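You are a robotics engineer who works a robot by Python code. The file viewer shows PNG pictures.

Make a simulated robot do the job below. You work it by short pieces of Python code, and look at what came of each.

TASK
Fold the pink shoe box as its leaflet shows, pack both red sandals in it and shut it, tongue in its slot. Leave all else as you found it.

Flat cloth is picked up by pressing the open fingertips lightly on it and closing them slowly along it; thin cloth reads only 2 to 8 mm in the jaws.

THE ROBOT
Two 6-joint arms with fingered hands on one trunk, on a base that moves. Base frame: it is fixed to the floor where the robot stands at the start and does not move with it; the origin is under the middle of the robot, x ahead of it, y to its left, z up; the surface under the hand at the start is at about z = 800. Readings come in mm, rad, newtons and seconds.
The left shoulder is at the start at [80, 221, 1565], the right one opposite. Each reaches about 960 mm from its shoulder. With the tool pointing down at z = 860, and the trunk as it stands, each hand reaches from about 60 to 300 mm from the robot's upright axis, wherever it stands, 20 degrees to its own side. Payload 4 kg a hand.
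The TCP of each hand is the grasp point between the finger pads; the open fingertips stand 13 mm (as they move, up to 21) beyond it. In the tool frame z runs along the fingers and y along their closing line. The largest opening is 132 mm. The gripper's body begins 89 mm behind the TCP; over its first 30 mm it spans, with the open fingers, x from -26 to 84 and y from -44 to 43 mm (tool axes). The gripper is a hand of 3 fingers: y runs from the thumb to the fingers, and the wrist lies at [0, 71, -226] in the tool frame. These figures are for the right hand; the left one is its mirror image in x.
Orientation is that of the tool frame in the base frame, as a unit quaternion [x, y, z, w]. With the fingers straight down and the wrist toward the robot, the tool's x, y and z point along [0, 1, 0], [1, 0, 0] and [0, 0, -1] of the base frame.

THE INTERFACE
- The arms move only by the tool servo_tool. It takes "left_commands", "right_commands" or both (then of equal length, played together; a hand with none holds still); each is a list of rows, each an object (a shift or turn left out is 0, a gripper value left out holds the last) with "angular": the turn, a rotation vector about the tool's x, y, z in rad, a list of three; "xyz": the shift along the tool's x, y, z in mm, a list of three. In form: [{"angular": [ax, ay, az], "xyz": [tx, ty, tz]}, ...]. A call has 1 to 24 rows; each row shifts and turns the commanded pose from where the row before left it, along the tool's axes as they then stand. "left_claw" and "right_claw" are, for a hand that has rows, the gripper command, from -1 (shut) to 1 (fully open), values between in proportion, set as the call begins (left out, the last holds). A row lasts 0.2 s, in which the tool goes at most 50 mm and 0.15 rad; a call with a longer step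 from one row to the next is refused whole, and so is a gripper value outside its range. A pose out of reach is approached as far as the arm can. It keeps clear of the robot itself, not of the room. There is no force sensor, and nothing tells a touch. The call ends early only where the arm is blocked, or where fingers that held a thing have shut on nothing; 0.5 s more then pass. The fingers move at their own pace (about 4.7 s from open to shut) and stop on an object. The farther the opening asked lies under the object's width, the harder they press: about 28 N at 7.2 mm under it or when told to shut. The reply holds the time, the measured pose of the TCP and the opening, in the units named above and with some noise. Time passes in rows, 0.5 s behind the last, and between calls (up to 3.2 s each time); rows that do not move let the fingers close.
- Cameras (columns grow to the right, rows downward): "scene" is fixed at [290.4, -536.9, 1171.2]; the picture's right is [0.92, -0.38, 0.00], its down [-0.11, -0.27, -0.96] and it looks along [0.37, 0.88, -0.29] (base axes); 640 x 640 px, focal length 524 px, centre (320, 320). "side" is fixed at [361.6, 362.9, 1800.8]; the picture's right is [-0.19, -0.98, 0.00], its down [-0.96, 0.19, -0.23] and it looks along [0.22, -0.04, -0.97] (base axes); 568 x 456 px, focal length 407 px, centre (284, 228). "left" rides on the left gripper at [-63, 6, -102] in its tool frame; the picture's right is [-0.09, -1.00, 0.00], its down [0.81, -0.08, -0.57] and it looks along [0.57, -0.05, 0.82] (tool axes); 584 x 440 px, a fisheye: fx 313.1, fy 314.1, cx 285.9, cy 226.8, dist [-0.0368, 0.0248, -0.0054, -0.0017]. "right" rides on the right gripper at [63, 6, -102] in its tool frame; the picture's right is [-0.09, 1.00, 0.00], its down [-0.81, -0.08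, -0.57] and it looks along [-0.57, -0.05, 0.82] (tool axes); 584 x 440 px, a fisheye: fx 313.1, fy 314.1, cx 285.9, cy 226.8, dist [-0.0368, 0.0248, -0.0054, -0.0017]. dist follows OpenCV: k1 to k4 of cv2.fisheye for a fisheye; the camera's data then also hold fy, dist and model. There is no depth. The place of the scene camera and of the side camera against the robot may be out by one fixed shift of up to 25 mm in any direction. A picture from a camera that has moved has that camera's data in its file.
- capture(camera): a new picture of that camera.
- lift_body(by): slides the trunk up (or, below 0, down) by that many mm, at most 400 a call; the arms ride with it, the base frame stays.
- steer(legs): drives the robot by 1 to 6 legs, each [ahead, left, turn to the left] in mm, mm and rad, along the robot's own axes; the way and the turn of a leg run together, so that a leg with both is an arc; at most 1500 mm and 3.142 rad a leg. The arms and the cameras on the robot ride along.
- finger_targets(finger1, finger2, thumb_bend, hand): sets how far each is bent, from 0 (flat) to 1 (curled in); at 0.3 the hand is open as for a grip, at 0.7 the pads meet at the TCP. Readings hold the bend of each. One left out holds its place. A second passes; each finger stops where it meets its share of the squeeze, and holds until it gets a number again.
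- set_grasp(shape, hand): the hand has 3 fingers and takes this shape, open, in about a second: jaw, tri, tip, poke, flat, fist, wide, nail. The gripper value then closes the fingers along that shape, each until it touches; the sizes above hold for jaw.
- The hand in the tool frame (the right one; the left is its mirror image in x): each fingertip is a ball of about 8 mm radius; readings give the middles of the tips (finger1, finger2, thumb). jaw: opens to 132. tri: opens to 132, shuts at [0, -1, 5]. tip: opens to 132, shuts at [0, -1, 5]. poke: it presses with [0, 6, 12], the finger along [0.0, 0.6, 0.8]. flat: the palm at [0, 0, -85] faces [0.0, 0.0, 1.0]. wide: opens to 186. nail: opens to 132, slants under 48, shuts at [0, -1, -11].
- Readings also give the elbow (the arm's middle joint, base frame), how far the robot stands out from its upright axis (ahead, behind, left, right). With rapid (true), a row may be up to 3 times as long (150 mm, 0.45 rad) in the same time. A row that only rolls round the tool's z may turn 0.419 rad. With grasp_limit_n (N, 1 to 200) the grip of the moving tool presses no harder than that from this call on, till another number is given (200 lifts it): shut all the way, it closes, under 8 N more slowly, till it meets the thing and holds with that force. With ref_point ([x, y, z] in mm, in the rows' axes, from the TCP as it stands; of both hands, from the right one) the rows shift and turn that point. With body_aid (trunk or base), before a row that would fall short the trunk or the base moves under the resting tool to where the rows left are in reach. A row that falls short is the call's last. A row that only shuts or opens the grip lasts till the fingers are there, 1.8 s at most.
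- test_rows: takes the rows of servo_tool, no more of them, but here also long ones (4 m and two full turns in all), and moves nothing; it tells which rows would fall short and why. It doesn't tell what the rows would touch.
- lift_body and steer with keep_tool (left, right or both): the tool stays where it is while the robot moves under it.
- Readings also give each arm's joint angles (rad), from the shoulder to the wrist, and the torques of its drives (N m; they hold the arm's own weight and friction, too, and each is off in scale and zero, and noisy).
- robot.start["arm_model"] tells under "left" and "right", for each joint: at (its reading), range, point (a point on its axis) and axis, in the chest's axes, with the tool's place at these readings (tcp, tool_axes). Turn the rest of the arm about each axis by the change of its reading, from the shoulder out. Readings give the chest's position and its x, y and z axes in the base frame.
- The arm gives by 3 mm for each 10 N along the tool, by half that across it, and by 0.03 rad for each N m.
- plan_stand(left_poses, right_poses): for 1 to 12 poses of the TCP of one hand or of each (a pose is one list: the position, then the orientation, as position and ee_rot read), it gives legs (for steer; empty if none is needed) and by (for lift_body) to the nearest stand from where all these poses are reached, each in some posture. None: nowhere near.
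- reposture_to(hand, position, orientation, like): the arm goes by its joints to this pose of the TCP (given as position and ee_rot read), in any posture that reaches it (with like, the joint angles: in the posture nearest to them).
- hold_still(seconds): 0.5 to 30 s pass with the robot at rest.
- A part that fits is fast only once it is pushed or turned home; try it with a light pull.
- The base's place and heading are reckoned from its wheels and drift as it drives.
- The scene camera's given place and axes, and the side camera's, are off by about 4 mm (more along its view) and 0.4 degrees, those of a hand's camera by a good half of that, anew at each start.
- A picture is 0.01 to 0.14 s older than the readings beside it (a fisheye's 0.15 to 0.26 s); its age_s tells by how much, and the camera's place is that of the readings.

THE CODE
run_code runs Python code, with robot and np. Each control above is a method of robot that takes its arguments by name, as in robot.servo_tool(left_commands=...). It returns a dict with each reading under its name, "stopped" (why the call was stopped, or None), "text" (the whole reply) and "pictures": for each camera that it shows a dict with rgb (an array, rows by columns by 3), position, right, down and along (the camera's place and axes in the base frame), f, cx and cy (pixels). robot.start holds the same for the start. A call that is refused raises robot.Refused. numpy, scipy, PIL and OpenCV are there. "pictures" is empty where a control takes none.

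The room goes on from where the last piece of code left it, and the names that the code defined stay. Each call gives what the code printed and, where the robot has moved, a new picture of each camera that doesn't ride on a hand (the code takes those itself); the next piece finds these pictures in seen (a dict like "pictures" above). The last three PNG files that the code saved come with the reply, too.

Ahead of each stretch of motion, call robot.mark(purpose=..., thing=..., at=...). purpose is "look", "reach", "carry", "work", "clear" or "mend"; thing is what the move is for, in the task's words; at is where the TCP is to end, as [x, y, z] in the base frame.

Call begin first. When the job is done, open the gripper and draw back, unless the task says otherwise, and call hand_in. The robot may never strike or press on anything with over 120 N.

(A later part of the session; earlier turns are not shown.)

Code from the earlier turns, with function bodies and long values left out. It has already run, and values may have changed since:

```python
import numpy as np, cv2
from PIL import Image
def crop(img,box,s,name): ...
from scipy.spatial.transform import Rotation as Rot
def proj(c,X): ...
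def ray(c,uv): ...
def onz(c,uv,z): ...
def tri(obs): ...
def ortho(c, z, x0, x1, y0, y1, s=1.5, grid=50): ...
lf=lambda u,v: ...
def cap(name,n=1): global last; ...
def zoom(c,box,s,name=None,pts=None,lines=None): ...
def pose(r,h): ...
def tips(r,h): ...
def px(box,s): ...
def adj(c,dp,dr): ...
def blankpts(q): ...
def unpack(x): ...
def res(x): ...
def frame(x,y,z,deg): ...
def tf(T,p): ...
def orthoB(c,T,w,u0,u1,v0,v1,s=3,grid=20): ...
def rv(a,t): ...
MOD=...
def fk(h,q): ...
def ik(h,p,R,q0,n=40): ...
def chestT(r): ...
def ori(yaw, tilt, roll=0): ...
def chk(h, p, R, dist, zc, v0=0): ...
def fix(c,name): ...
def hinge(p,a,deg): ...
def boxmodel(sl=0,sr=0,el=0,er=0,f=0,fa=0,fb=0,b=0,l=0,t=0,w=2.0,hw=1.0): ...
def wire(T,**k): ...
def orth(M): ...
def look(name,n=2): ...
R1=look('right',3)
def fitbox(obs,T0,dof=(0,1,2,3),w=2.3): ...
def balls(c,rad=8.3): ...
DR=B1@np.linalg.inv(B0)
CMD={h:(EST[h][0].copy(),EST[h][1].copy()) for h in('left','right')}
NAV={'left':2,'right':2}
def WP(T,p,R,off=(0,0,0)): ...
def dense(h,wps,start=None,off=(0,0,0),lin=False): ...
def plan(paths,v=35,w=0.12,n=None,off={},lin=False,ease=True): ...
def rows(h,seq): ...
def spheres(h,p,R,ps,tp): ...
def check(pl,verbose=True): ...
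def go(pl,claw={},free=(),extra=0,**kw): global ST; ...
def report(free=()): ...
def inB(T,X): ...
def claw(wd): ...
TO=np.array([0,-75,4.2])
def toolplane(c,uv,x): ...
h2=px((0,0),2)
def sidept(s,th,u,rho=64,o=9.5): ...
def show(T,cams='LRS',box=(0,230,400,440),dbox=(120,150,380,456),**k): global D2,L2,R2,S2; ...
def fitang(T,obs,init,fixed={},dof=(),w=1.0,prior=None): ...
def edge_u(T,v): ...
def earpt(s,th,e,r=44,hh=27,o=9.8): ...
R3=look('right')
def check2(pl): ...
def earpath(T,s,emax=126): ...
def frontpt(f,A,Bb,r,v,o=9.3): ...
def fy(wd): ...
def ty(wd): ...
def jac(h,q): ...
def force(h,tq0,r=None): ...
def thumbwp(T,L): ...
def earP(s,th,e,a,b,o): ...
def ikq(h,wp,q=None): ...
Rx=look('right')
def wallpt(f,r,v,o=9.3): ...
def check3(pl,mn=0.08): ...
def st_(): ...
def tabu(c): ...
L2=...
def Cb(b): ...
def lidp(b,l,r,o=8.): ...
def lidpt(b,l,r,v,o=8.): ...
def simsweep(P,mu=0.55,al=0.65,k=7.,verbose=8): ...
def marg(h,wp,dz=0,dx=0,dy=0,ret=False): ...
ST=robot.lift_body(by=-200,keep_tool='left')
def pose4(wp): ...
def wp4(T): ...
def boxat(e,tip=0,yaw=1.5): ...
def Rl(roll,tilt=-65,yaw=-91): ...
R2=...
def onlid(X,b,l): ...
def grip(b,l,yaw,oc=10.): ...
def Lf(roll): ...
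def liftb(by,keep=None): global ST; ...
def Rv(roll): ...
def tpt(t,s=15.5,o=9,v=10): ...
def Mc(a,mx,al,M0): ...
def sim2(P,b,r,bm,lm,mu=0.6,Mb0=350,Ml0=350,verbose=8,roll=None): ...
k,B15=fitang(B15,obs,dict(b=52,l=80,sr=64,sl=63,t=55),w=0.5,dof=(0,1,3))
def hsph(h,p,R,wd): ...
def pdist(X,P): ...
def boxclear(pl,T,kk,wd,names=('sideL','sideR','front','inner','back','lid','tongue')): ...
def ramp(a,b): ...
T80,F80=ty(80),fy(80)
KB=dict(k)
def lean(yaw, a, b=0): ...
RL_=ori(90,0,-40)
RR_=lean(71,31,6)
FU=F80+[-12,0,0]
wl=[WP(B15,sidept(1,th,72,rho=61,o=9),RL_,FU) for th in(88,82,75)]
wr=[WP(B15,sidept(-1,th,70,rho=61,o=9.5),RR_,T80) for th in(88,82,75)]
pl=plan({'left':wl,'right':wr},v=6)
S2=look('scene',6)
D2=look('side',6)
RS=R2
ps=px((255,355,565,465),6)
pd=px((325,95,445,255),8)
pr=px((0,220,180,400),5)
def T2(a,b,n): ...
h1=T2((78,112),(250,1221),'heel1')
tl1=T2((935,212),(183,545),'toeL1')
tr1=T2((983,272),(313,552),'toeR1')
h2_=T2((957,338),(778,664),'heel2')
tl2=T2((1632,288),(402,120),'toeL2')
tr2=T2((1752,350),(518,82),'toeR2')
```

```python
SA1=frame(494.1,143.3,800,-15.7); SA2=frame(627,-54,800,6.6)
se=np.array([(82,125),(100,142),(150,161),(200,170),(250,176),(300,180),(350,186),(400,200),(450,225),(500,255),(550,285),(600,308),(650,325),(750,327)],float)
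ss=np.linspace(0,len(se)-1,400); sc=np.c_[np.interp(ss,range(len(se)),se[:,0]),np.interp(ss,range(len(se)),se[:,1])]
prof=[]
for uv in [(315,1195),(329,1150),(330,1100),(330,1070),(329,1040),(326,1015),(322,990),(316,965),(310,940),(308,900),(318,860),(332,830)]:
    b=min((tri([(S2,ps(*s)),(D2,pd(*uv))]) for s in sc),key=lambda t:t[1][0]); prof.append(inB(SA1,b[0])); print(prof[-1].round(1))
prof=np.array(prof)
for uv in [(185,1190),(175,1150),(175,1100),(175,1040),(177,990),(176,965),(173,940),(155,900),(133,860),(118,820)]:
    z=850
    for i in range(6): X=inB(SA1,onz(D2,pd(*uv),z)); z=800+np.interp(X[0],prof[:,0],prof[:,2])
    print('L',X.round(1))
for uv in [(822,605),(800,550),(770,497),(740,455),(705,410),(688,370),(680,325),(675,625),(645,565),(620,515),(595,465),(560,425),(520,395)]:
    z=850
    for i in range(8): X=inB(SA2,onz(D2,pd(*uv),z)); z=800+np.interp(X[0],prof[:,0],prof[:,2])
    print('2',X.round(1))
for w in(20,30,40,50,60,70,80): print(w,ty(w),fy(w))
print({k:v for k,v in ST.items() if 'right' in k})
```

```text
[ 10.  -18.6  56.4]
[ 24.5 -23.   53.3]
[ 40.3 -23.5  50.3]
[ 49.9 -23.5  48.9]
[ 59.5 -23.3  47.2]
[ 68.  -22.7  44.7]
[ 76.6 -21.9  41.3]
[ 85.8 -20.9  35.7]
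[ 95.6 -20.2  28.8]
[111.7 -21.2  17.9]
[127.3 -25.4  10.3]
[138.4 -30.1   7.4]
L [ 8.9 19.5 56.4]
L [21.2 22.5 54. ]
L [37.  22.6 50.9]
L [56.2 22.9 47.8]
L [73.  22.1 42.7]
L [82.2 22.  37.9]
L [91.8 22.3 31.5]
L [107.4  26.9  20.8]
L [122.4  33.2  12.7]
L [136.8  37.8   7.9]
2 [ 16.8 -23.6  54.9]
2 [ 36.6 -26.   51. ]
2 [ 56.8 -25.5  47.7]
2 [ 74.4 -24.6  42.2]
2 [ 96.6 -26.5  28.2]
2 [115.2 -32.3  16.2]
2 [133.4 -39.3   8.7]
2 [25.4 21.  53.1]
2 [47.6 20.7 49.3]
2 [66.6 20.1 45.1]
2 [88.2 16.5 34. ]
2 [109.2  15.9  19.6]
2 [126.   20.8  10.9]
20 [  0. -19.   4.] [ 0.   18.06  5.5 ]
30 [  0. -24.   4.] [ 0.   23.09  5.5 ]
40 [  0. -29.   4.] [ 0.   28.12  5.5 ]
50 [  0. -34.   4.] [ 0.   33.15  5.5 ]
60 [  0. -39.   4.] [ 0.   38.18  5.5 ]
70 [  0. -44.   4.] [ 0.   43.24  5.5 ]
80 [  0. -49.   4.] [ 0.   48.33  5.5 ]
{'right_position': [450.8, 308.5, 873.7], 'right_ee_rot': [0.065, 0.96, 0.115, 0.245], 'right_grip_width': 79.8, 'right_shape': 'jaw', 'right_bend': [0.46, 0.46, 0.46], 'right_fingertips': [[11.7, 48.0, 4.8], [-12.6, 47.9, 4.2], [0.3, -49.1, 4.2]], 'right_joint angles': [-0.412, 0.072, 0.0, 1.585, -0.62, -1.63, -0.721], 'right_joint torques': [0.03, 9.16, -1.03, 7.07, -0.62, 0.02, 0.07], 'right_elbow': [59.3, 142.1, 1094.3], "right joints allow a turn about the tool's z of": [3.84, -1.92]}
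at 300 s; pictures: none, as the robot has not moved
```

```python
def intool(c,uv,x):
    p,R=c['tool']; d=R.T@ray(c,uv); o=R.T@(c['position']-p); return (o+d*(x-o[0])/d[0]).round(1)
print('L finger',intool(L2,h2(124,452),-21),intool(L2,h2(246,336),-20),intool(L2,h2(342,325),-12),'thumb',intool(L2,h2(1000,578),-10),intool(L2,h2(862,468),0),intool(L2,h2(815,420),0))
print('R finger',intool(R2,h2(1037,452),21),intool(R2,h2(925,342),20),intool(R2,h2(828,330),12),'thumb',intool(R2,h2(176,580),10),intool(R2,h2(305,478),0),intool(R2,h2(358,425),0))
print(ST['left_fingertips'])
def sg(SA,x,w,lean_,y=0,tilt=0): return WP(SA,(x,y,w),Rot.from_euler('y',-lean_,degrees=True).as_matrix()@ori(90,tilt,0))
for SA in(SA1,SA2):
    for dz in(60,0,-60,-120,-180,-240):
        print(dz,[marg('right',sg(SA,85,18,a),dz) for a in(-20,-10,0,10,20,30)])
for dz in(60,0,-60,-120):
  for u in(68,150):
    PL=B15@frame(u,-115,2,90)
    print('place',dz,u,[marg('right',sg(PL,85,18,a),dz) for a in(-20,-10,0,10,20,30)],'| high',[marg('right',sg(PL,85,108,a),dz) for a in(-10,0,10,20)])
```

```text
L finger [-21.   58.3 -50.7] [-20.   57.1 -16.4] [-12.   48.2   6.4] thumb [-10.  -58.7 -50.9] [  0.  -53.8 -11. ] [  0.  -49.    5.5]
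R finger [ 21.   59.5 -49. ] [ 20.   59.3 -14.4] [12.  49.8  8.6] thumb [ 10.  -61.4 -49.9] [  0.  -55.8 -12.3] [  0.  -49.6   5.7]
[[-12.2, 48.3, 5.2], [11.9, 46.2, 5.2], [-0.6, -49.4, 3.9]]
60 ['  --   ', '  --   ', '  --   ', '  --   ', '  --   ', ' 0.46/2']
0 ['  --   ', '  --   ', '  --   ', ' 0.52/4', ' 0.55/4', ' 0.61/4']
-60 ['  --   ', '  --   ', ' 0.31/4', ' 0.33/4', ' 0.40/4', ' 0.48/4']
-120 ['  --   ', ' 0.15/4', ' 0.14/4', ' 0.19/4', ' 0.27/4', ' 0.36/4']
-180 [' 0.06/4', '-0.02/4', ' 0.01/4', ' 0.07/4', ' 0.15/4', ' 0.25/4']
-240 ['-0.13/4', '-0.14/4', '-0.11/4', '-0.04/4', ' 0.05/4', ' 0.15/4']
60 ['  --   ', '  --   ', '  --   ', '  --   ', '  --   ', '  --   ']
0 ['  --   ', '  --   ', '  --   ', '  --   ', '  --   ', '  --   ']
-60 ['  --   ', '  --   ', '  --   ', '  --   ', '  --   ', ' 0.48/2']
-120 ['  --   ', '  --   ', '  --   ', '  --   ', ' 0.60/2', ' 0.84/2']
-180 ['  --   ', '  --   ', '  --   ', ' 0.51/2', ' 0.80/4', ' 0.89/4']
-240 ['  --   ', '  --   ', '  --   ', ' 0.61/4', ' 0.66/4', ' 0.76/4']
place 60 68 [' 0.71/2', ' 0.72/5', ' 0.62/5', ' 0.48/5', ' 0.28/5', '-0.04/5'] | high [' 0.51/5', ' 0.46/5', ' 0.40/5', ' 0.30/5']
place 60 150 ['  --   ', '  --   ', ' 0.54/2', ' 0.43/5', ' 0.12/5', ' 0.05/5'] | high [' 0.49/5', ' 0.42/5', ' 0.33/5', ' 0.22/5']
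place 0 68 [' 0.61/5', ' 0.56/5', ' 0.50/5', ' 0.42/5', ' 0.30/5', ' 0.12/5'] | high [' 0.41/5', ' 0.39/5', ' 0.36/5', ' 0.31/5']
place 0 150 [' 0.57/2', ' 0.57/5', ' 0.47/5', ' 0.35/5', ' 0.20/5', '-0.01/5'] | high [' 0.38/5', ' 0.35/5', ' 0.30/5', ' 0.24/5']
place -60 68 [' 0.48/5', ' 0.45/5', ' 0.43/5', ' 0.38/5', ' 0.31/5', ' 0.20/5'] | high [' 0.33/5', ' 0.34/5', ' 0.34/5', ' 0.32/5']
place -60 150 [' 0.49/5', ' 0.43/5', ' 0.38/5', ' 0.32/5', ' 0.23/5', ' 0.11/5'] | high [' 0.30/5', ' 0.29/5', ' 0.28/5', ' 0.26/5']
place -120 68 [' 0.37/5', ' 0.37/5', ' 0.36/5', ' 0.35/5', ' 0.32/5', ' 0.26/5'] | high [' 0.25/5', ' 0.28/5', ' 0.31/5', ' 0.33/5']
place -120 150 [' 0.36/5', ' 0.34/5', ' 0.32/5', ' 0.29/5', ' 0.25/5', ' 0.19/5'] | high [' 0.23/5', ' 0.25/5', ' 0.27/5', ' 0.27/5']
at 300 s; pictures: none, as the robot has not moved
```

```python
for k in ['L0','R0','R1','L1','R3','c_','cc','Lx','Rx']:
    c=globals()[k]; print(k,c.get('tips'))
ims=[Image.fromarray(globals()[k]['rgb']) for k in ['L0','R0','R1','L1','R3','Lx','Rx','cc','c_']]
W=Image.new('RGB',(584*3,440*3))
for i,im in enumerate(ims): W.paste(im.resize((584,440)),((i%3)*584,(i//3)*440))
W.save('a.png')
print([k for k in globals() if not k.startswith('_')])
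```

```text
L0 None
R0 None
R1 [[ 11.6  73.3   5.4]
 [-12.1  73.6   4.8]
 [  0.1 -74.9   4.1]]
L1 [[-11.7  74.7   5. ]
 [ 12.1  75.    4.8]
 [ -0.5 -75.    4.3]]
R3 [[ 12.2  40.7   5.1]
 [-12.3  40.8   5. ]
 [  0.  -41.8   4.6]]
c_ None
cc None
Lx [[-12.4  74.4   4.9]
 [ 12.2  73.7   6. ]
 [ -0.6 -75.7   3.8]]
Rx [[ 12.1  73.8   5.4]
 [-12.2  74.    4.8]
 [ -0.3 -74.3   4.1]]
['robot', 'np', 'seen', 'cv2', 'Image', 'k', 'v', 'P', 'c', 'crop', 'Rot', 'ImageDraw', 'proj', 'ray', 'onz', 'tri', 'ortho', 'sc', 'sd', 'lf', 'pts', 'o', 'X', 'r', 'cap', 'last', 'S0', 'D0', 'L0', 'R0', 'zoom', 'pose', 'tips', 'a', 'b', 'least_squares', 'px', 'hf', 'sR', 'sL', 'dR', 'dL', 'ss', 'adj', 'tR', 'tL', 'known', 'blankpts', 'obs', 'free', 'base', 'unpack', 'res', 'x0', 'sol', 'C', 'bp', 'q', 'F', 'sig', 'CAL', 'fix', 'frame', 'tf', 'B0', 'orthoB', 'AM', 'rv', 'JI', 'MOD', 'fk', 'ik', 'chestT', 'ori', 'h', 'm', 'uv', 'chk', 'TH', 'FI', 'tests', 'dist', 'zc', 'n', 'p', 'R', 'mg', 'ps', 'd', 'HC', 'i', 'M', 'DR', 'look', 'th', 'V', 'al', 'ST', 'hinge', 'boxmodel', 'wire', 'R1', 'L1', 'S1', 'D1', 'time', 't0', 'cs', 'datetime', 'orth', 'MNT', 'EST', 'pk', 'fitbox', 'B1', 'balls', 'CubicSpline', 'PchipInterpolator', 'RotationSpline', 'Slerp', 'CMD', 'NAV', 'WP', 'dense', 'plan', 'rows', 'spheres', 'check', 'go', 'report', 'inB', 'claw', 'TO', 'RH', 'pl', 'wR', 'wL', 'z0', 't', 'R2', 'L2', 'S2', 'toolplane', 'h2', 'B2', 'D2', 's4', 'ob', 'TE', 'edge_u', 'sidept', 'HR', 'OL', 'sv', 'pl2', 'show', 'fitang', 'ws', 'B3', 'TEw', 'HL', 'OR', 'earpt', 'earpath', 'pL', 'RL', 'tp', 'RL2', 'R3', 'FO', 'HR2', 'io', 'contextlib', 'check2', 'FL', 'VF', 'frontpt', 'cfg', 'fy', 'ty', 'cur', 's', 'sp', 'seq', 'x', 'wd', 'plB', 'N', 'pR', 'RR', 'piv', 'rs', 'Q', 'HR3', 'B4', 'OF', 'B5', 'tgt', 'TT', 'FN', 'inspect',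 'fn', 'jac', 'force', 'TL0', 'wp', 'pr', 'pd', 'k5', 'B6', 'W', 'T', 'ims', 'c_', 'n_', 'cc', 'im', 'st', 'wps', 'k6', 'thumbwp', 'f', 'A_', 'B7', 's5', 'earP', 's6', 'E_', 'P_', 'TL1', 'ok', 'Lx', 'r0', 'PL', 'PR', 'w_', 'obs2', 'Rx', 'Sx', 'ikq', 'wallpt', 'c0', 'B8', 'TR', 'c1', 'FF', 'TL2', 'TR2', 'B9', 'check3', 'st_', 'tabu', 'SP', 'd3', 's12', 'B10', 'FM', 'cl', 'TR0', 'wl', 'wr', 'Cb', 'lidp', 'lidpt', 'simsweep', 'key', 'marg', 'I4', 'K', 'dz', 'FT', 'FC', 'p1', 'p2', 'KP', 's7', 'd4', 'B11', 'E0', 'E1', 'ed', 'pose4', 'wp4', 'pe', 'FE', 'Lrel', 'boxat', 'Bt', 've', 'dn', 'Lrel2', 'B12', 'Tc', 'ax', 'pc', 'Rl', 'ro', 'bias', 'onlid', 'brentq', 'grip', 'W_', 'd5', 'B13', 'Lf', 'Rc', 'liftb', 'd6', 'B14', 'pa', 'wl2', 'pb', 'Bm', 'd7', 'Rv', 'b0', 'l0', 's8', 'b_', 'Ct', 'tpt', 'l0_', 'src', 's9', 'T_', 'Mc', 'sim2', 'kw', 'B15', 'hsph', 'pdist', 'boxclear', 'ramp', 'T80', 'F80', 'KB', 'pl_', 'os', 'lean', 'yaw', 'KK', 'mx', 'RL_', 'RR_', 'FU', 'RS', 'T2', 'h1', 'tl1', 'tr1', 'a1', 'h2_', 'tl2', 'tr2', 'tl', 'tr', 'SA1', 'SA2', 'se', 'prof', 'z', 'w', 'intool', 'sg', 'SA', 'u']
at 300 s; pictures: a.png
```

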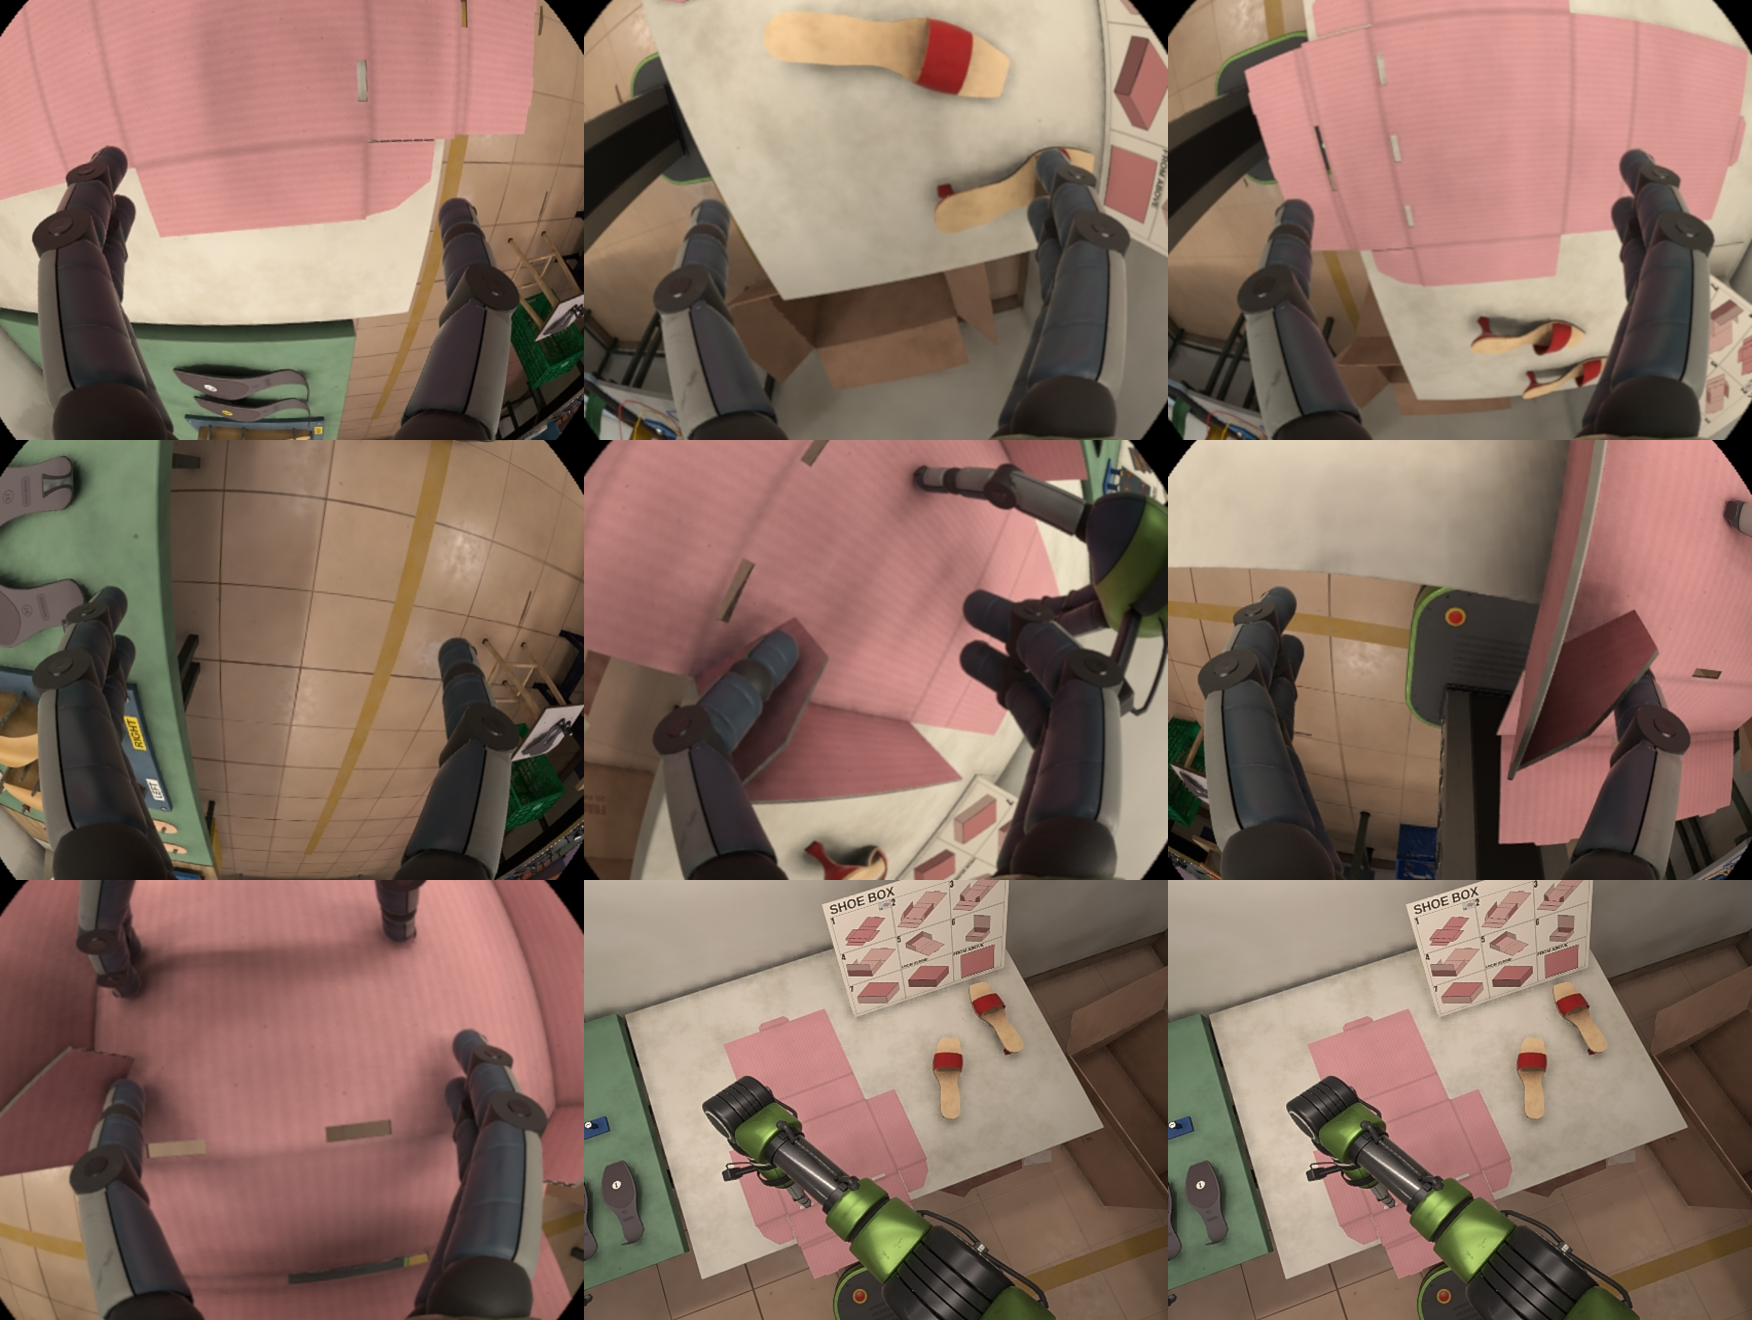

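```python
for c,off,P in((R1,(1168,0),((1697,232),(1662,176),(1258,294))),(R3,(584,440),((1101,668),(1037,611),(683,732))),(Rx,(0,880),((521,1110),(492,1056),(93,1172)))):
    f=lambda p:np.array([p[0]-off[0],p[1]-off[1]],float)
    print(c['tips'][0],intool(c,f(P[0]),22),intool(c,f(P[1]),20.5),intool(c,f(P[2]),11))
print(intool(R2,h2(1037,452),22),intool(R2,h2(925,342),20.5),intool(R2,h2(176,580),11))
try:
    import numba; print('numba')
except Exception as e: print(e)
print(robot.start['text'][:1500])
```

```text
[11.6 73.3  5.4] [ 22.   57.5 -55.4] [ 20.5  67.2 -23.4] [ 11.  -56.2 -54.4]
[12.2 40.7  5.1] [ 22.   54.7 -53.4] [ 20.5  52.6 -19.2] [ 11.  -53.2 -53.5]
[12.1 73.8  5.4] [ 22.   57.8 -52.1] [ 20.5  69.1 -19.9] [ 11.  -57.5 -51.8]
[ 22.   58.1 -50.2] [ 20.5  58.7 -15.4] [ 11.  -60.2 -50.9]
No module named 'numba'
time: 0.0
left_position: [407.0, 544.0, 931.4]
left_ee_rot: [0.707, 0.707, -0.001, 0.0]
left_grip_width: 132.0
left_shape: jaw
left_bend: [0.3, 0.3, 0.3]
left_fingertips: [[-11.7, 74.7, 5.0], [12.1, 75.0, 4.8], [-0.5, -75.0, 4.3]]
left_joint angles: [0.682, 0.377, 0.0, 1.098, -0.463, -2.005, -0.764]
left_joint torques: [-0.22, 12.6, 1.23, 5.56, -0.36, -0.35, -0.04]
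left_elbow: [213.5, 330.6, 1231.4]
right_position: [577.2, 69.9, 1017.5]
right_ee_rot: [0.707, 0.707, -0.002, 0.0]
right_grip_width: 131.7
right_shape: jaw
right_bend: [0.3, 0.3, 0.3]
right_fingertips: [[11.6, 73.3, 5.4], [-12.1, 73.6, 4.8], [0.1, -74.9, 4.1]]
right_joint angles: [-0.475, 0.831, 0.0, 0.574, 0.332, -2.021, 0.524]
right_joint torques: [-0.04, 20.1, -0.02, 6.25, 0.15, -0.67, -0.04]
right_elbow: [347.6, -83.2, 1341.1]
trunk travel left (down, up): [-818.0, 22.0]
robot x, y, heading: [0.3, -0.2, -0.0]
stands out: [713.0, 290.0, 600.0, 315.0]
chest position: [5.1, 2.1, 1566.2]
chest axes: [[1.0, 0.0, -0.0029], [0.0, 1.0, -0.0017], [0.0029, 0.0017, 1.0]]
at 300 s; pictures: none, as the robot has not moved
```

```python
print(ST['text'][-420:])
print(inB(B15,[*ST['robot x, y, heading'][:2],800]))
print('leg foot',inB(B15,onz(S2,(228,568),0)),inB(B15,onz(S2,(153,450),0)),inB(B15,onz(S2,(143,437),0)),inB(B15,[407,-227,800]))
print('base',[inB(B15,onz(D2,uv,300)).round() for uv in((250,415),(262,402),(300,385),(330,376))])
def zm(x): return np.interp(x,prof[:,0],prof[:,2])-3.5
for dx,dy in((100,-100),(150,-150),(180,-200),(220,-200)):
    print('stand',dx,dy)
    for dz in(100,40,-20,-80):
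        print(dz,'S1',[marg('right',sg(SA1,78,37,a),dz,dx,dy) for a in(-28,-20)],'S2',[marg('right',sg(SA2,78,37,a),dz,dx,dy) for a in(-28,-20,-10)],
          'P',[marg('right',sg(B15@frame(u,-115,2,90),78,w,-22),dz,dx,dy) for u,w in((68,37),(68,130),(150,37))],'L',marg('left',WP(B15,(150,118,215),ori(90,0,-45),T80),dz,dx,dy))
```

```text
ght_elbow: [59.3, 142.1, 1094.3]
left joints allow a turn about the tool's z of: [6.283, -4.014]
right joints allow a turn about the tool's z of: [3.84, -1.92]
trunk travel left (down, up): [-718.0, 122.0]
robot x, y, heading: [-113.8, 307.8, 0.18]
stands out: [592.0, 290.0, 297.0, 315.0]
chest position: [-112.8, 308.0, 1464.0]
chest axes: [[0.9838, 0.1791, -0.0017], [-0.1791, 0.9838, -0.0003], [0.0016, 0.0006, 1.0]]
[-477.99  -22.76    0.  ]
leg foot [ 223.69  287.69 -800.  ] [ 220.4  1079.79 -800.  ] [ 213.41 1212.55 -800.  ] [ -53.03 -636.49    0.  ]
base [array([-249.,  152., -500.]), array([-225.,   99., -500.]), array([-221.,  -43., -500.]), array([-231., -151., -500.])]
stand 100 -100
100 S1 ['  --   ', '  --   '] S2 ['  --   ', '  --   ', '  --   '] P [' 0.51/2', ' 0.68/4', '  --   '] L  0.60/4
40 S1 ['  --   ', '  --   '] S2 ['  --   ', '  --   ', '  --   '] P [' 0.76/4', ' 0.55/4', ' 0.55/2'] L  0.50/4
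-20 S1 [' 0.09/4', ' 0.01/4'] S2 ['  --   ', '  --   ', '  --   '] P [' 0.62/4', ' 0.42/4', ' 0.71/5'] L  0.40/4
-80 S1 ['-0.17/4', '-0.17/4'] S2 ['  --   ', '  --   ', ' 0.45/4'] P [' 0.49/4', ' 0.30/4', ' 0.57/5'] L  0.29/4
stand 150 -150
100 S1 ['  --   ', '  --   '] S2 ['  --   ', '  --   ', '  --   '] P [' 0.26/2', ' 0.60/4', '  --   '] L  0.42/4
40 S1 [' 0.18/4', ' 0.08/4'] S2 ['  --   ', '  --   ', ' 0.41/2'] P [' 0.68/4', ' 0.46/4', ' 0.49/2'] L  0.33/4
-20 S1 ['-0.13/4', '-0.13/4'] S2 ['  --   ', ' 0.37/2', ' 0.43/4'] P [' 0.53/4', ' 0.34/4', ' 0.69/4'] L  0.23/4
-80 S1 ['-0.31/4', '-0.29/4'] S2 [' 0.31/4', ' 0.24/4', ' 0.28/4'] P [' 0.41/4', ' 0.22/4', ' 0.55/4'] L  0.14/4
stand 180 -200
100 S1 ['  --   ', ' 0.24/2'] S2 ['  --   ', '  --   ', '  --   '] P ['  --   ', ' 0.58/4', '  --   '] L  0.27/4
40 S1 [' 0.04/4', ' 0.00/4'] S2 ['  --   ', '  --   ', ' 0.48/4'] P [' 0.64/2', ' 0.43/4', '  --   '] L  0.18/4
-20 S1 ['-0.20/4', '-0.20/4'] S2 [' 0.14/2', ' 0.28/4', ' 0.31/4'] P [' 0.51/4', ' 0.30/4', ' 0.67/4'] L  0.09/4
-80 S1 ['-0.38/4', '-0.36/4'] S2 [' 0.11/4', ' 0.12/4', ' 0.17/4'] P [' 0.37/4', ' 0.19/4', ' 0.52/4'] L  0.00/4
stand 220 -200
100 S1 [' 0.26/4', ' 0.16/4'] S2 ['  --   ', '  --   ', ' 0.61/4'] P ['  --   ', ' 0.50/4', '  --   '] L  0.19/4
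40 S1 ['-0.07/4', '-0.07/4'] S2 ['  --   ', ' 0.38/4', ' 0.41/4'] P [' 0.60/4', ' 0.36/4', ' 0.42/2'] L  0.09/4
-20 S1 ['-0.27/4', '-0.25/4'] S2 [' 0.19/4', ' 0.20/4', ' 0.26/4'] P [' 0.44/4', ' 0.24/4', ' 0.59/4'] L  0.01/4
-80 S1 ['-0.44/4', '-0.41/4'] S2 [' 0.03/4', ' 0.06/4', ' 0.13/4'] P [' 0.30/4', ' 0.13/4', ' 0.44/4'] L -0.07/4
at 300 s; pictures: none, as the robot has not moved
```

```python
def mg_(h,wp,dz,dx,dy):
    m,j,q=marg(h,wp,dz,dx,dy,ret=True)
    if False: pass
    return m,q
def mq(h,wp,dz,dx,dy):
    b=marg(h,wp,dz,dx,dy,ret=True)
    if b[1] is None: return -1
    return min(b[0],b[2][2]-0.30)   # elbow not too straight
print(MOD['right']['rng'],marg('right',sg(SA2,78,37,-20),-20,150,-150,ret=True))
for dx in(140,180,220):
  for dy in(20,-30,-80):
    o=[]
    for wp,h in((sg(SA1,78,37,-20),'right'),(sg(SA2,78,37,-20),'right'),(sg(B15@frame(68,-115,2,90),78,130,-20),'right'),(sg(B15@frame(148,-115,2,90),78,37,-20),'right')):
        o.append(' '.join('%3d'%(100*max(mq(h,wp,dz,dx,dy),-.09)) for dz in(50,10,-30,-70,-110,-150)))
    print(dx,dy,' | '.join(o))
```

```text
[[-1.87  1.87]
 [-1.15  2.16]
 [ 0.03  2.57]
 [-2.86  2.86]
 [-2.01  2.01]
 [-3.    3.  ]] (np.float64(0.3708686067965976), 2, array([ 0.09,  0.79,  0.41, -0.71, -1.54, -1.58]))
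140 20  28  13   1  -8  -9  -9 |  -9  -9  -9  -9  16  38 |  54  46  39  31  23  15 |  65  56  48  40  33  26
140 -30  22   7  -4  -9  -9  -9 |  -9  -9  -9   4  38  28 |  55  46  38  29  21  12 |  75  65  56  48  41  34
140 -80  18   2  -9  -9  -9  -9 |  -9  -9  -9  27  29  20 |  52  43  35  27  19  11 |  61  74  65  57  49  42
180 20  19   7  -2  -9  -9  -9 |  -9  -9  -5  39  38  30 |  54  45  37  28  18   9 |  68  59  51  44  37  29
180 -30  13   1  -8  -9  -9  -9 |  -9  -9  30  39  29  21 |  49  40  32  23  15   7 |  77  68  59  52  44  37
180 -80   8  -3  -9  -9  -9  -9 |  -9   5  42  31  21  13 |  45  37  29  21  13   5 |  75  70  61  52  44  36
220 20  15   4  -5  -9  -9  -9 |  -9  21  50  42  33  25 |  48  39  30  22  12   3 |  73  64  56  49  41  34
220 -30   9  -1  -9  -9  -9  -9 |  -9  41  43  33  25  17 |  42  34  25  17   9   0 |  75  66  58  49  41  32
220 -80   3  -7  -9  -9  -9  -9 |  20  45  34  25  17   9 |  39  31  22  14   7   0 |  73  63  55  46  38  30
at 300 s; pictures: none, as the robot has not moved
```

```python
print(DR)
for dx in(120,140):
 for dz in(50,0,-60,-140):
  print(dx,dz,[[marg('left',WP(B15,lidpt(b,l,178,118,-9),ori(yw,0,ro),T80),dz,dx,0) for yw,ro in((90,-45),(90,-30),(60,-45),(120,-40))] for b,l in((50,85),(41,77),(33,69))])
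for dx,dy in((110,0),(125,0),(140,0)):
    o=[]
    for wp,h in((sg(SA1,80,36,-24),'right'),(sg(SA1,80,96,-22),'right'),(sg(SA2,80,36,-24),'right')):
        o.append(' '.join('%3d'%(100*max(mq(h,wp,dz,dx,dy),-.09)) for dz in(90,70,50,30,10,-110,-140,-170,-200)))
    print(dx,dy,' | '.join(o))
```

```text
[[ 1.    0.01  0.    0.16]
 [-0.01  1.    0.   -0.38]
 [ 0.    0.    1.    1.  ]
 [ 0.    0.    0.    1.  ]]
120 50 [[' 0.54/2', ' 0.53/2', ' 0.25/4', ' 0.45/2'], [' 0.57/2', ' 0.53/4', ' 0.25/4', ' 0.48/2'], [' 0.67/2', ' 0.53/4', ' 0.28/4', ' 0.57/2']]
120 0 [[' 0.40/2', ' 0.41/2', ' 0.18/4', ' 0.31/2'], [' 0.44/2', ' 0.42/4', ' 0.18/4', ' 0.35/2'], [' 0.55/2', ' 0.42/4', ' 0.20/4', ' 0.45/2']]
120 -60 [[' 0.24/2', ' 0.28/2', ' 0.09/4', ' 0.16/2'], [' 0.30/2', ' 0.28/4', ' 0.09/4', ' 0.22/2'], [' 0.42/2', ' 0.29/4', ' 0.12/4', ' 0.33/2']]
120 -140 [[' 0.08/2', ' 0.13/4', '-0.02/4', '-0.00/2'], [' 0.16/2', ' 0.10/4', '-0.01/4', ' 0.08/2'], [' 0.30/2', ' 0.12/4', ' 0.03/4', ' 0.21/2']]
140 50 [[' 0.50/2', ' 0.49/2', ' 0.24/4', ' 0.42/2'], [' 0.52/2', ' 0.53/4', ' 0.24/4', ' 0.44/2'], [' 0.62/2', ' 0.52/4', ' 0.26/4', ' 0.52/2']]
140 0 [[' 0.36/2', ' 0.36/2', ' 0.16/4', ' 0.28/2'], [' 0.39/2', ' 0.42/4', ' 0.16/4', ' 0.31/2'], [' 0.49/2', ' 0.41/4', ' 0.19/4', ' 0.40/2']]
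140 -60 [[' 0.20/2', ' 0.23/2', ' 0.07/4', ' 0.13/2'], [' 0.26/2', ' 0.28/4', ' 0.08/4', ' 0.17/2'], [' 0.37/2', ' 0.28/4', ' 0.11/4', ' 0.28/2']]
140 -140 [[' 0.03/2', ' 0.09/2', '-0.03/4', '-0.05/2'], [' 0.11/2', ' 0.09/4', '-0.02/4', ' 0.03/2'], [' 0.24/2', ' 0.11/4', ' 0.01/4', ' 0.15/2']]
110 0  -9  -9  -9  -9  16  -9  -9  -9  -9 |   0  20  12   5   0  -9  -9  -9  -9 |  -9  -9  -9  -9  -9  -9  -9  -9   0
125 0  -9  -9  -9  15  16  -9  -9  -9  -9 |  24  15   8   2  -3  -9  -9  -9  -9 |  -9  -9  -9  -9  -9  -9  -9  13  29
140 0  -9  -9  11  20  12  -9  -9  -9  -9 |  19  11   5   0  -5  -9  -9  -9  -9 |  -9  -9  -9  -9  -9  -9  18  31  24
at 300 s; pictures: none, as the robot has not moved
```

```python
def mj(h,wp,dz,dx,dy=0):
    b=marg(h,wp,dz,dx,dy,ret=True)
    return '   --        ' if b[1] is None else '%5.2f/%d j2%5.2f'%(b[0],b[1],b[2][1])
for dx in(0,80,160):
  for dz in(0,60,115):
    print(dx,dz,[mj('left',WP(B15,(-16,-50,44),Lf(r),TO),dz,dx) for r in(-15,-25,-35)],[mj('right',WP(B15,p,lean(175,-9,0),ty(110)),dz,dx) for p in((305,0,125),(245,0,62),(208,0,58))])
for dx,dy in((160,0),(160,30),(180,30)):
    o=[]
    for wp,h in((sg(SA1,80,36,-21),'right'),(sg(SA1,80,110,-10),'right'),(sg(SA2,80,36,-21),'right')):
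        o.append(' '.join('%3d'%(100*max(mq(h,wp,dz,dx,dy),-.09)) for dz in(90,70,50,30,-60,-80,-100,-120,-140)))
    print(dx,dy,' | '.join(o))
for dz in(70,50):
  print([mj('left',WP(B15,p,ori(90,0,r),T80),dz,160) for p in((110,200,215),(110,118,180),(160,118,210)) for r in(-45,-35)])
```

```text
0 0 [' 0.83/2 j2-0.12', ' 0.79/2 j2-0.21', ' 0.78/2 j2-0.28'] [' 0.26/2 j2 1.01', ' 0.51/5 j2 0.71', ' 0.51/5 j2 0.56']
0 60 [' 0.98/4 j2-0.10', ' 0.97/1 j2-0.18', ' 0.91/1 j2-0.24'] ['   --        ', '   --        ', ' 0.57/2 j2 0.65']
0 115 [' 1.10/1 j2-0.05', ' 1.03/1 j2-0.12', ' 0.98/1 j2-0.17'] ['   --        ', '   --        ', '   --        ']
80 0 [' 0.65/2 j2-0.32', ' 0.64/2 j2-0.40', ' 0.65/2 j2-0.46'] [' 0.43/5 j2 0.59', ' 0.51/5 j2 0.42', ' 0.53/5 j2 0.33']
80 60 [' 0.85/2 j2-0.29', ' 0.79/1 j2-0.36', ' 0.74/1 j2-0.41'] [' 0.50/5 j2 0.62', ' 0.58/5 j2 0.46', ' 0.60/5 j2 0.35']
80 115 [' 0.91/1 j2-0.24', ' 0.85/1 j2-0.31', ' 0.81/1 j2-0.35'] [' 0.49/2 j2 0.71', ' 0.54/2 j2 0.57', ' 0.70/5 j2 0.42']
160 0 [' 0.53/2 j2-0.51', ' 0.53/2 j2-0.57', ' 0.54/1 j2-0.62'] [' 0.45/5 j2 0.37', ' 0.56/5 j2 0.22', ' 0.60/5 j2 0.13']
160 60 [' 0.68/1 j2-0.47', ' 0.63/1 j2-0.53', ' 0.60/1 j2-0.56'] [' 0.51/5 j2 0.37', ' 0.62/5 j2 0.23', ' 0.67/5 j2 0.15']
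160 115 [' 0.74/1 j2-0.41', ' 0.69/1 j2-0.46', ' 0.67/1 j2-0.48'] [' 0.58/5 j2 0.39', ' 0.71/5 j2 0.28', ' 0.75/5 j2 0.18']
160 0   4  30  21  14  -9  -9  -9  -9  -9 |  14   9   4   0  -9  -9  -9  -9  -9 |  -9  -9  -9  -9  -5  22  36  37  32
160 30  -9  28  25  18  -6  -9  -9  -9  -9 |  18  13   8   3  -9  -9  -9  -9  -9 |  -9  -9  -9  -9  -9  -8  22  35  38
180 30  28  29  21  15  -8  -9  -9  -9  -9 |  16  11   7   2  -9  -9  -9  -9  -9 |  -9  -9  -9  -9  18  33  44  38  34
[' 0.46/2 j2-0.42', ' 0.38/4 j2-0.34', ' 0.52/2 j2-0.50', ' 0.49/2 j2-0.42', ' 0.51/2 j2-0.37', ' 0.50/2 j2-0.28']
[' 0.41/2 j2-0.42', ' 0.34/4 j2-0.33', ' 0.45/2 j2-0.50', ' 0.43/2 j2-0.42', ' 0.46/2 j2-0.37', ' 0.45/2 j2-0.27']
at 300 s; pictures: none, as the robot has not moved
```

```python
for dx,dy in((60,30),(80,0),(80,30),(100,30),(100,60),(120,60)):
    o=[]
    for wp,h in((sg(SA1,80,36,-21),'right'),(sg(SA1,80,36,-16),'right'),(sg(SA1,70,110,-5),'right')):
        o.append(' '.join('%3d'%(100*max(mq(h,wp,dz,dx,dy),-.09)) for dz in(20,0,-20,-40,-60)))
    print(dx,dy,' | '.join(o))
for dx,dy in((200,-100),(215,-80),(215,-110),(230,-80)):
    print(dx,dy,[' '.join('%3d'%(100*max(mq('right',wp,dz,dx,dy),-.09)) for dz in(0,-20,-40)) for wp in(sg(SA2,82,35,-26),sg(SA2,82,35,-21),sg(SA2,82,100,-24))])
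```

```text
60 30  -9  -9  -9   1  14 |  -9  -9  21  18  11 |  13   8   3   0  -4
80 0  -9  -9  19  10   3 |  13  23  15   8   3 |   6   2  -2  -6  -9
80 30  -9  -9  18  14   7 |   5  27  19  12   6 |  10   5   1  -2  -6
100 30  -8  23  15   8   2 |  28  20  14   8   3 |   8   3   0  -4  -8
100 60  -9  20  19  12   6 |  30  25  18  12   7 |  12   7   3   0  -4
120 60  26  21  14   8   2 |  27  20  14   9   4 |  10   6   2  -2  -6
200 -100 [' -9  26  33', ' 36  38  33', ' 25  21  16']
215 -80 [' 21  38  32', ' 45  39  33', ' 26  21  17']
215 -110 [' 29  33  27', ' 40  34  29', ' 21  17  13']
230 -80 [' 38  35  30', ' 42  36  31', ' 24  20  16']
at 300 s; pictures: none, as the robot has not moved
```

```python
Tc=chestT(ST); mv=Tc[:3,:3]@np.array([222,-85,0.]); mv[2]=0
pg=sg(SA2,84,98,-20); pg0=(pg[0]-mv,pg[1]); print(inB(B15,pg0[0]),inB(B15,CMD['right'][0]),inB(B15,CMD['left'][0]))
wr=[WP(B15,(66,-122,108),lean(72,30,8)),WP(B15,(58,-200,118),lean(78,20,14)),WP(B15,(58,-310,112),lean(84,0,12)),pg0]
wl=[WP(B15,(40,118,100),ori(90,0,-40)),WP(B15,(10,190,150),ori(90,0,-42)),WP(B15,(0,300,178),ori(90,0,-44))]
pl=plan({'left':wl,'right':wr},v=36,w=0.12)
cl=check3(pl,0.05)
KK={**KB,'el':90,'er':90,'sl':90,'sr':90}
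boxclear(pl,B15,KK,{'left':80,'right':ramp(80,68)})
print([marg('right',w) for w in pl['right']]); print([mj('left',w,0,0) for w in pl['left']])
print('ride'); boxclear({h:[(pl[h][-1][0]+mv*s,pl[h][-1][1]) for s in np.linspace(0,1,8)] for h in pl},B15,KK,{'left':80,'right':68})
```

```text
[  53.35 -424.67   98.  ] [  79.13 -115.81   73.24] [ 59.27 112.65  54.09]
left n 12 margin [1.27 0.86 0.5  1.88 0.36 1.85] err 0.000 dq 0.09 end [ 0.6  -0.2   2.03  0.99 -1.65  0.85]
right n 12 margin [1.46 1.19 0.77 2.11 0.21 1.08] err 0.000 dq 0.17 end [ 0.22  0.46  1.11 -0.76 -1.73 -1.92]
arm-arm clearance 117 at row 0 (np.int64(15), np.int64(6))
every row is in reach
left 17sL11 19sL11 31sL11 43ir21 51ir21 58sL21 69sL21 84sL21 102sL21 121sL21 136sL21 143sL21
right 17sR21 32sR21 38sR11 39sR11 57sR11 83sR11 112sR11 142sR11 172sR12 181ld10 189ld10 193ld10
[' 0.34/4', ' 0.30/4', ' 0.31/4', ' 0.31/4', ' 0.28/4', ' 0.24/4', ' 0.22/4', ' 0.21/4', ' 0.22/4', ' 0.24/4', ' 0.26/4', ' 0.27/4']
[' 0.86/2 j2-0.17', ' 0.77/2 j2-0.20', ' 0.68/2 j2-0.24', ' 0.61/2 j2-0.27', ' 0.57/2 j2-0.28', ' 0.53/2 j2-0.29', ' 0.51/2 j2-0.29', ' 0.50/2 j2-0.28', ' 0.49/4 j2-0.27', ' 0.42/4 j2-0.24', ' 0.38/4 j2-0.22', ' 0.36/4 j2-0.20']
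ride
left 143sL21 119ld21 91ld22 67ld22 52ld22 45ld22 48ld22 61ld24
right 193ld10 209ld10 228ld10 249ld10 272ld10 287ld12 300ld12 315ld12
at 300 s; pictures: scene, side
```

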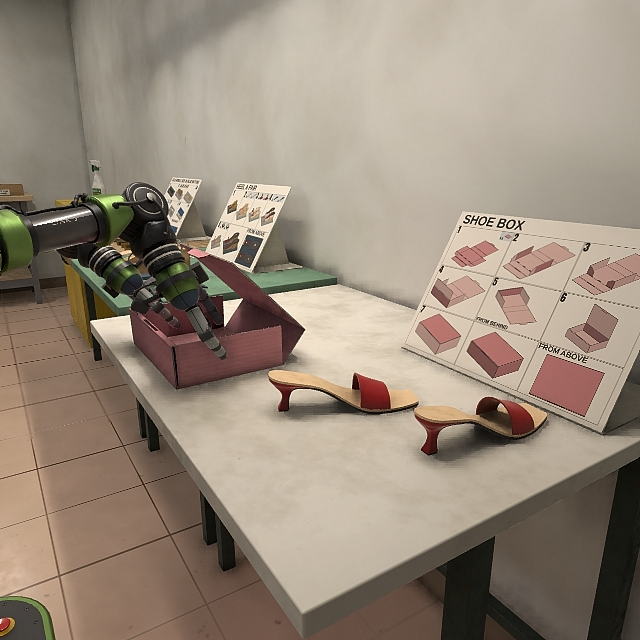

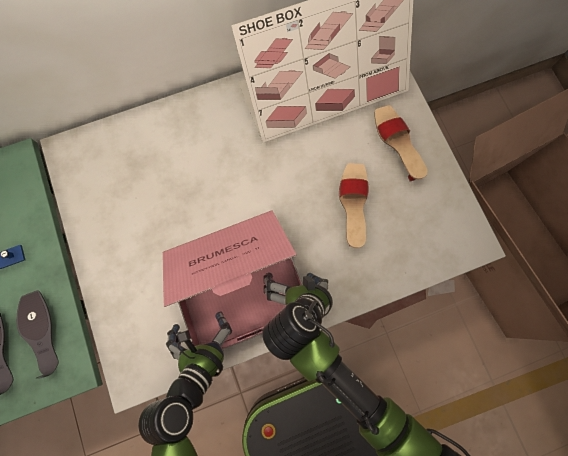

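```python
def drive(leg,keep=None):
    global ST
    T0=chestT(ST)
    ST=robot.steer(legs=[list(map(float,leg))],**({'keep_tool':keep} if keep else {})); print(ST['stopped'],ST['robot x, y, heading'])
    Dm=chestT(ST)@np.linalg.inv(T0)
    for h in('left','right'):
        if keep not in(h,'both'): CMD[h]=(tf(Dm,CMD[h][0]),Dm[:3,:3]@CMD[h][1]); NAV[h]=1
    report(tuple(h for h in('left','right') if keep not in(h,'both')))
robot.mark(purpose='reach',thing='red sandal (far one)',at=pg[0].tolist())
if go(pl,claw={'right':claw(70)},free=('left','right')):
    drive((222,-85,0))
def sole(SA,dy=0):
    xs=np.array([0,3,10,24,40,50,60,68,77,86,96,112]); hw=np.array([0,11,19,22.8,23,23.1,23.1,22.5,22,21.5,21.5,24.5]); z=np.interp(xs,np.r_[0,prof[:,0]],np.r_[58.5,prof[:,2]])
    return [tf(SA,np.c_[xs,s*hw+dy,z]) for s in(1,-1)]+[tf(SA,np.array([[14,-7,0],[14,7,0],[28.5,7,0],[28.5,-7,0],[14,-7,0.]])+[0,dy,0])]
R2=look('right'); zoom(R2,(0,0,584,440),2,'a.png',None,sole(SA2,-2.3))
L2=look('left'); zoom(L2,(0,0,584,440),2,'b.png',None,wire(B15,**KK,f=88,fa=90,fb=90,w=1))
S2=look('scene',3); zoom(S2,(380,280,600,470),5,'c.png',tips(ST,'right'),sole(SA2,-2.3))
```

```text
left p [305.1 706.  978.2] dev [1.  0.7 0.2] [ 1. -6. -2.] w 79.5 tq [-0.06  4.42  5.6   1.05  0.36 -0.14]
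right p [477.1  -0.8 898.9] dev [ 0.3 -0.3  0.9] [-1.  1. -3.] w 69.2 tq [-0.08 15.42  6.9  -0.4  -0.21 -0.11]
t 303.7 chest z 1464.6
None [114.4, 265.9, 0.18]
left p [540.1 659.2 977.5] dev [1.5 1.6 1.4] [ 2. -6. -1.] w 79.5 tq [-0.48  3.39  5.8   1.2   0.26 -0.14]
right p [708.9 -47.4 898.3] dev [1.  1.7 2.4] [ 1.  2. -1.] w 69.2 tq [ 0.78 14.54  6.08 -0.68 -0.41 -0.07]
t 306.1 chest z 1463.3
at 306 s; pictures: scene, side, a.png, b.png, c.png
```

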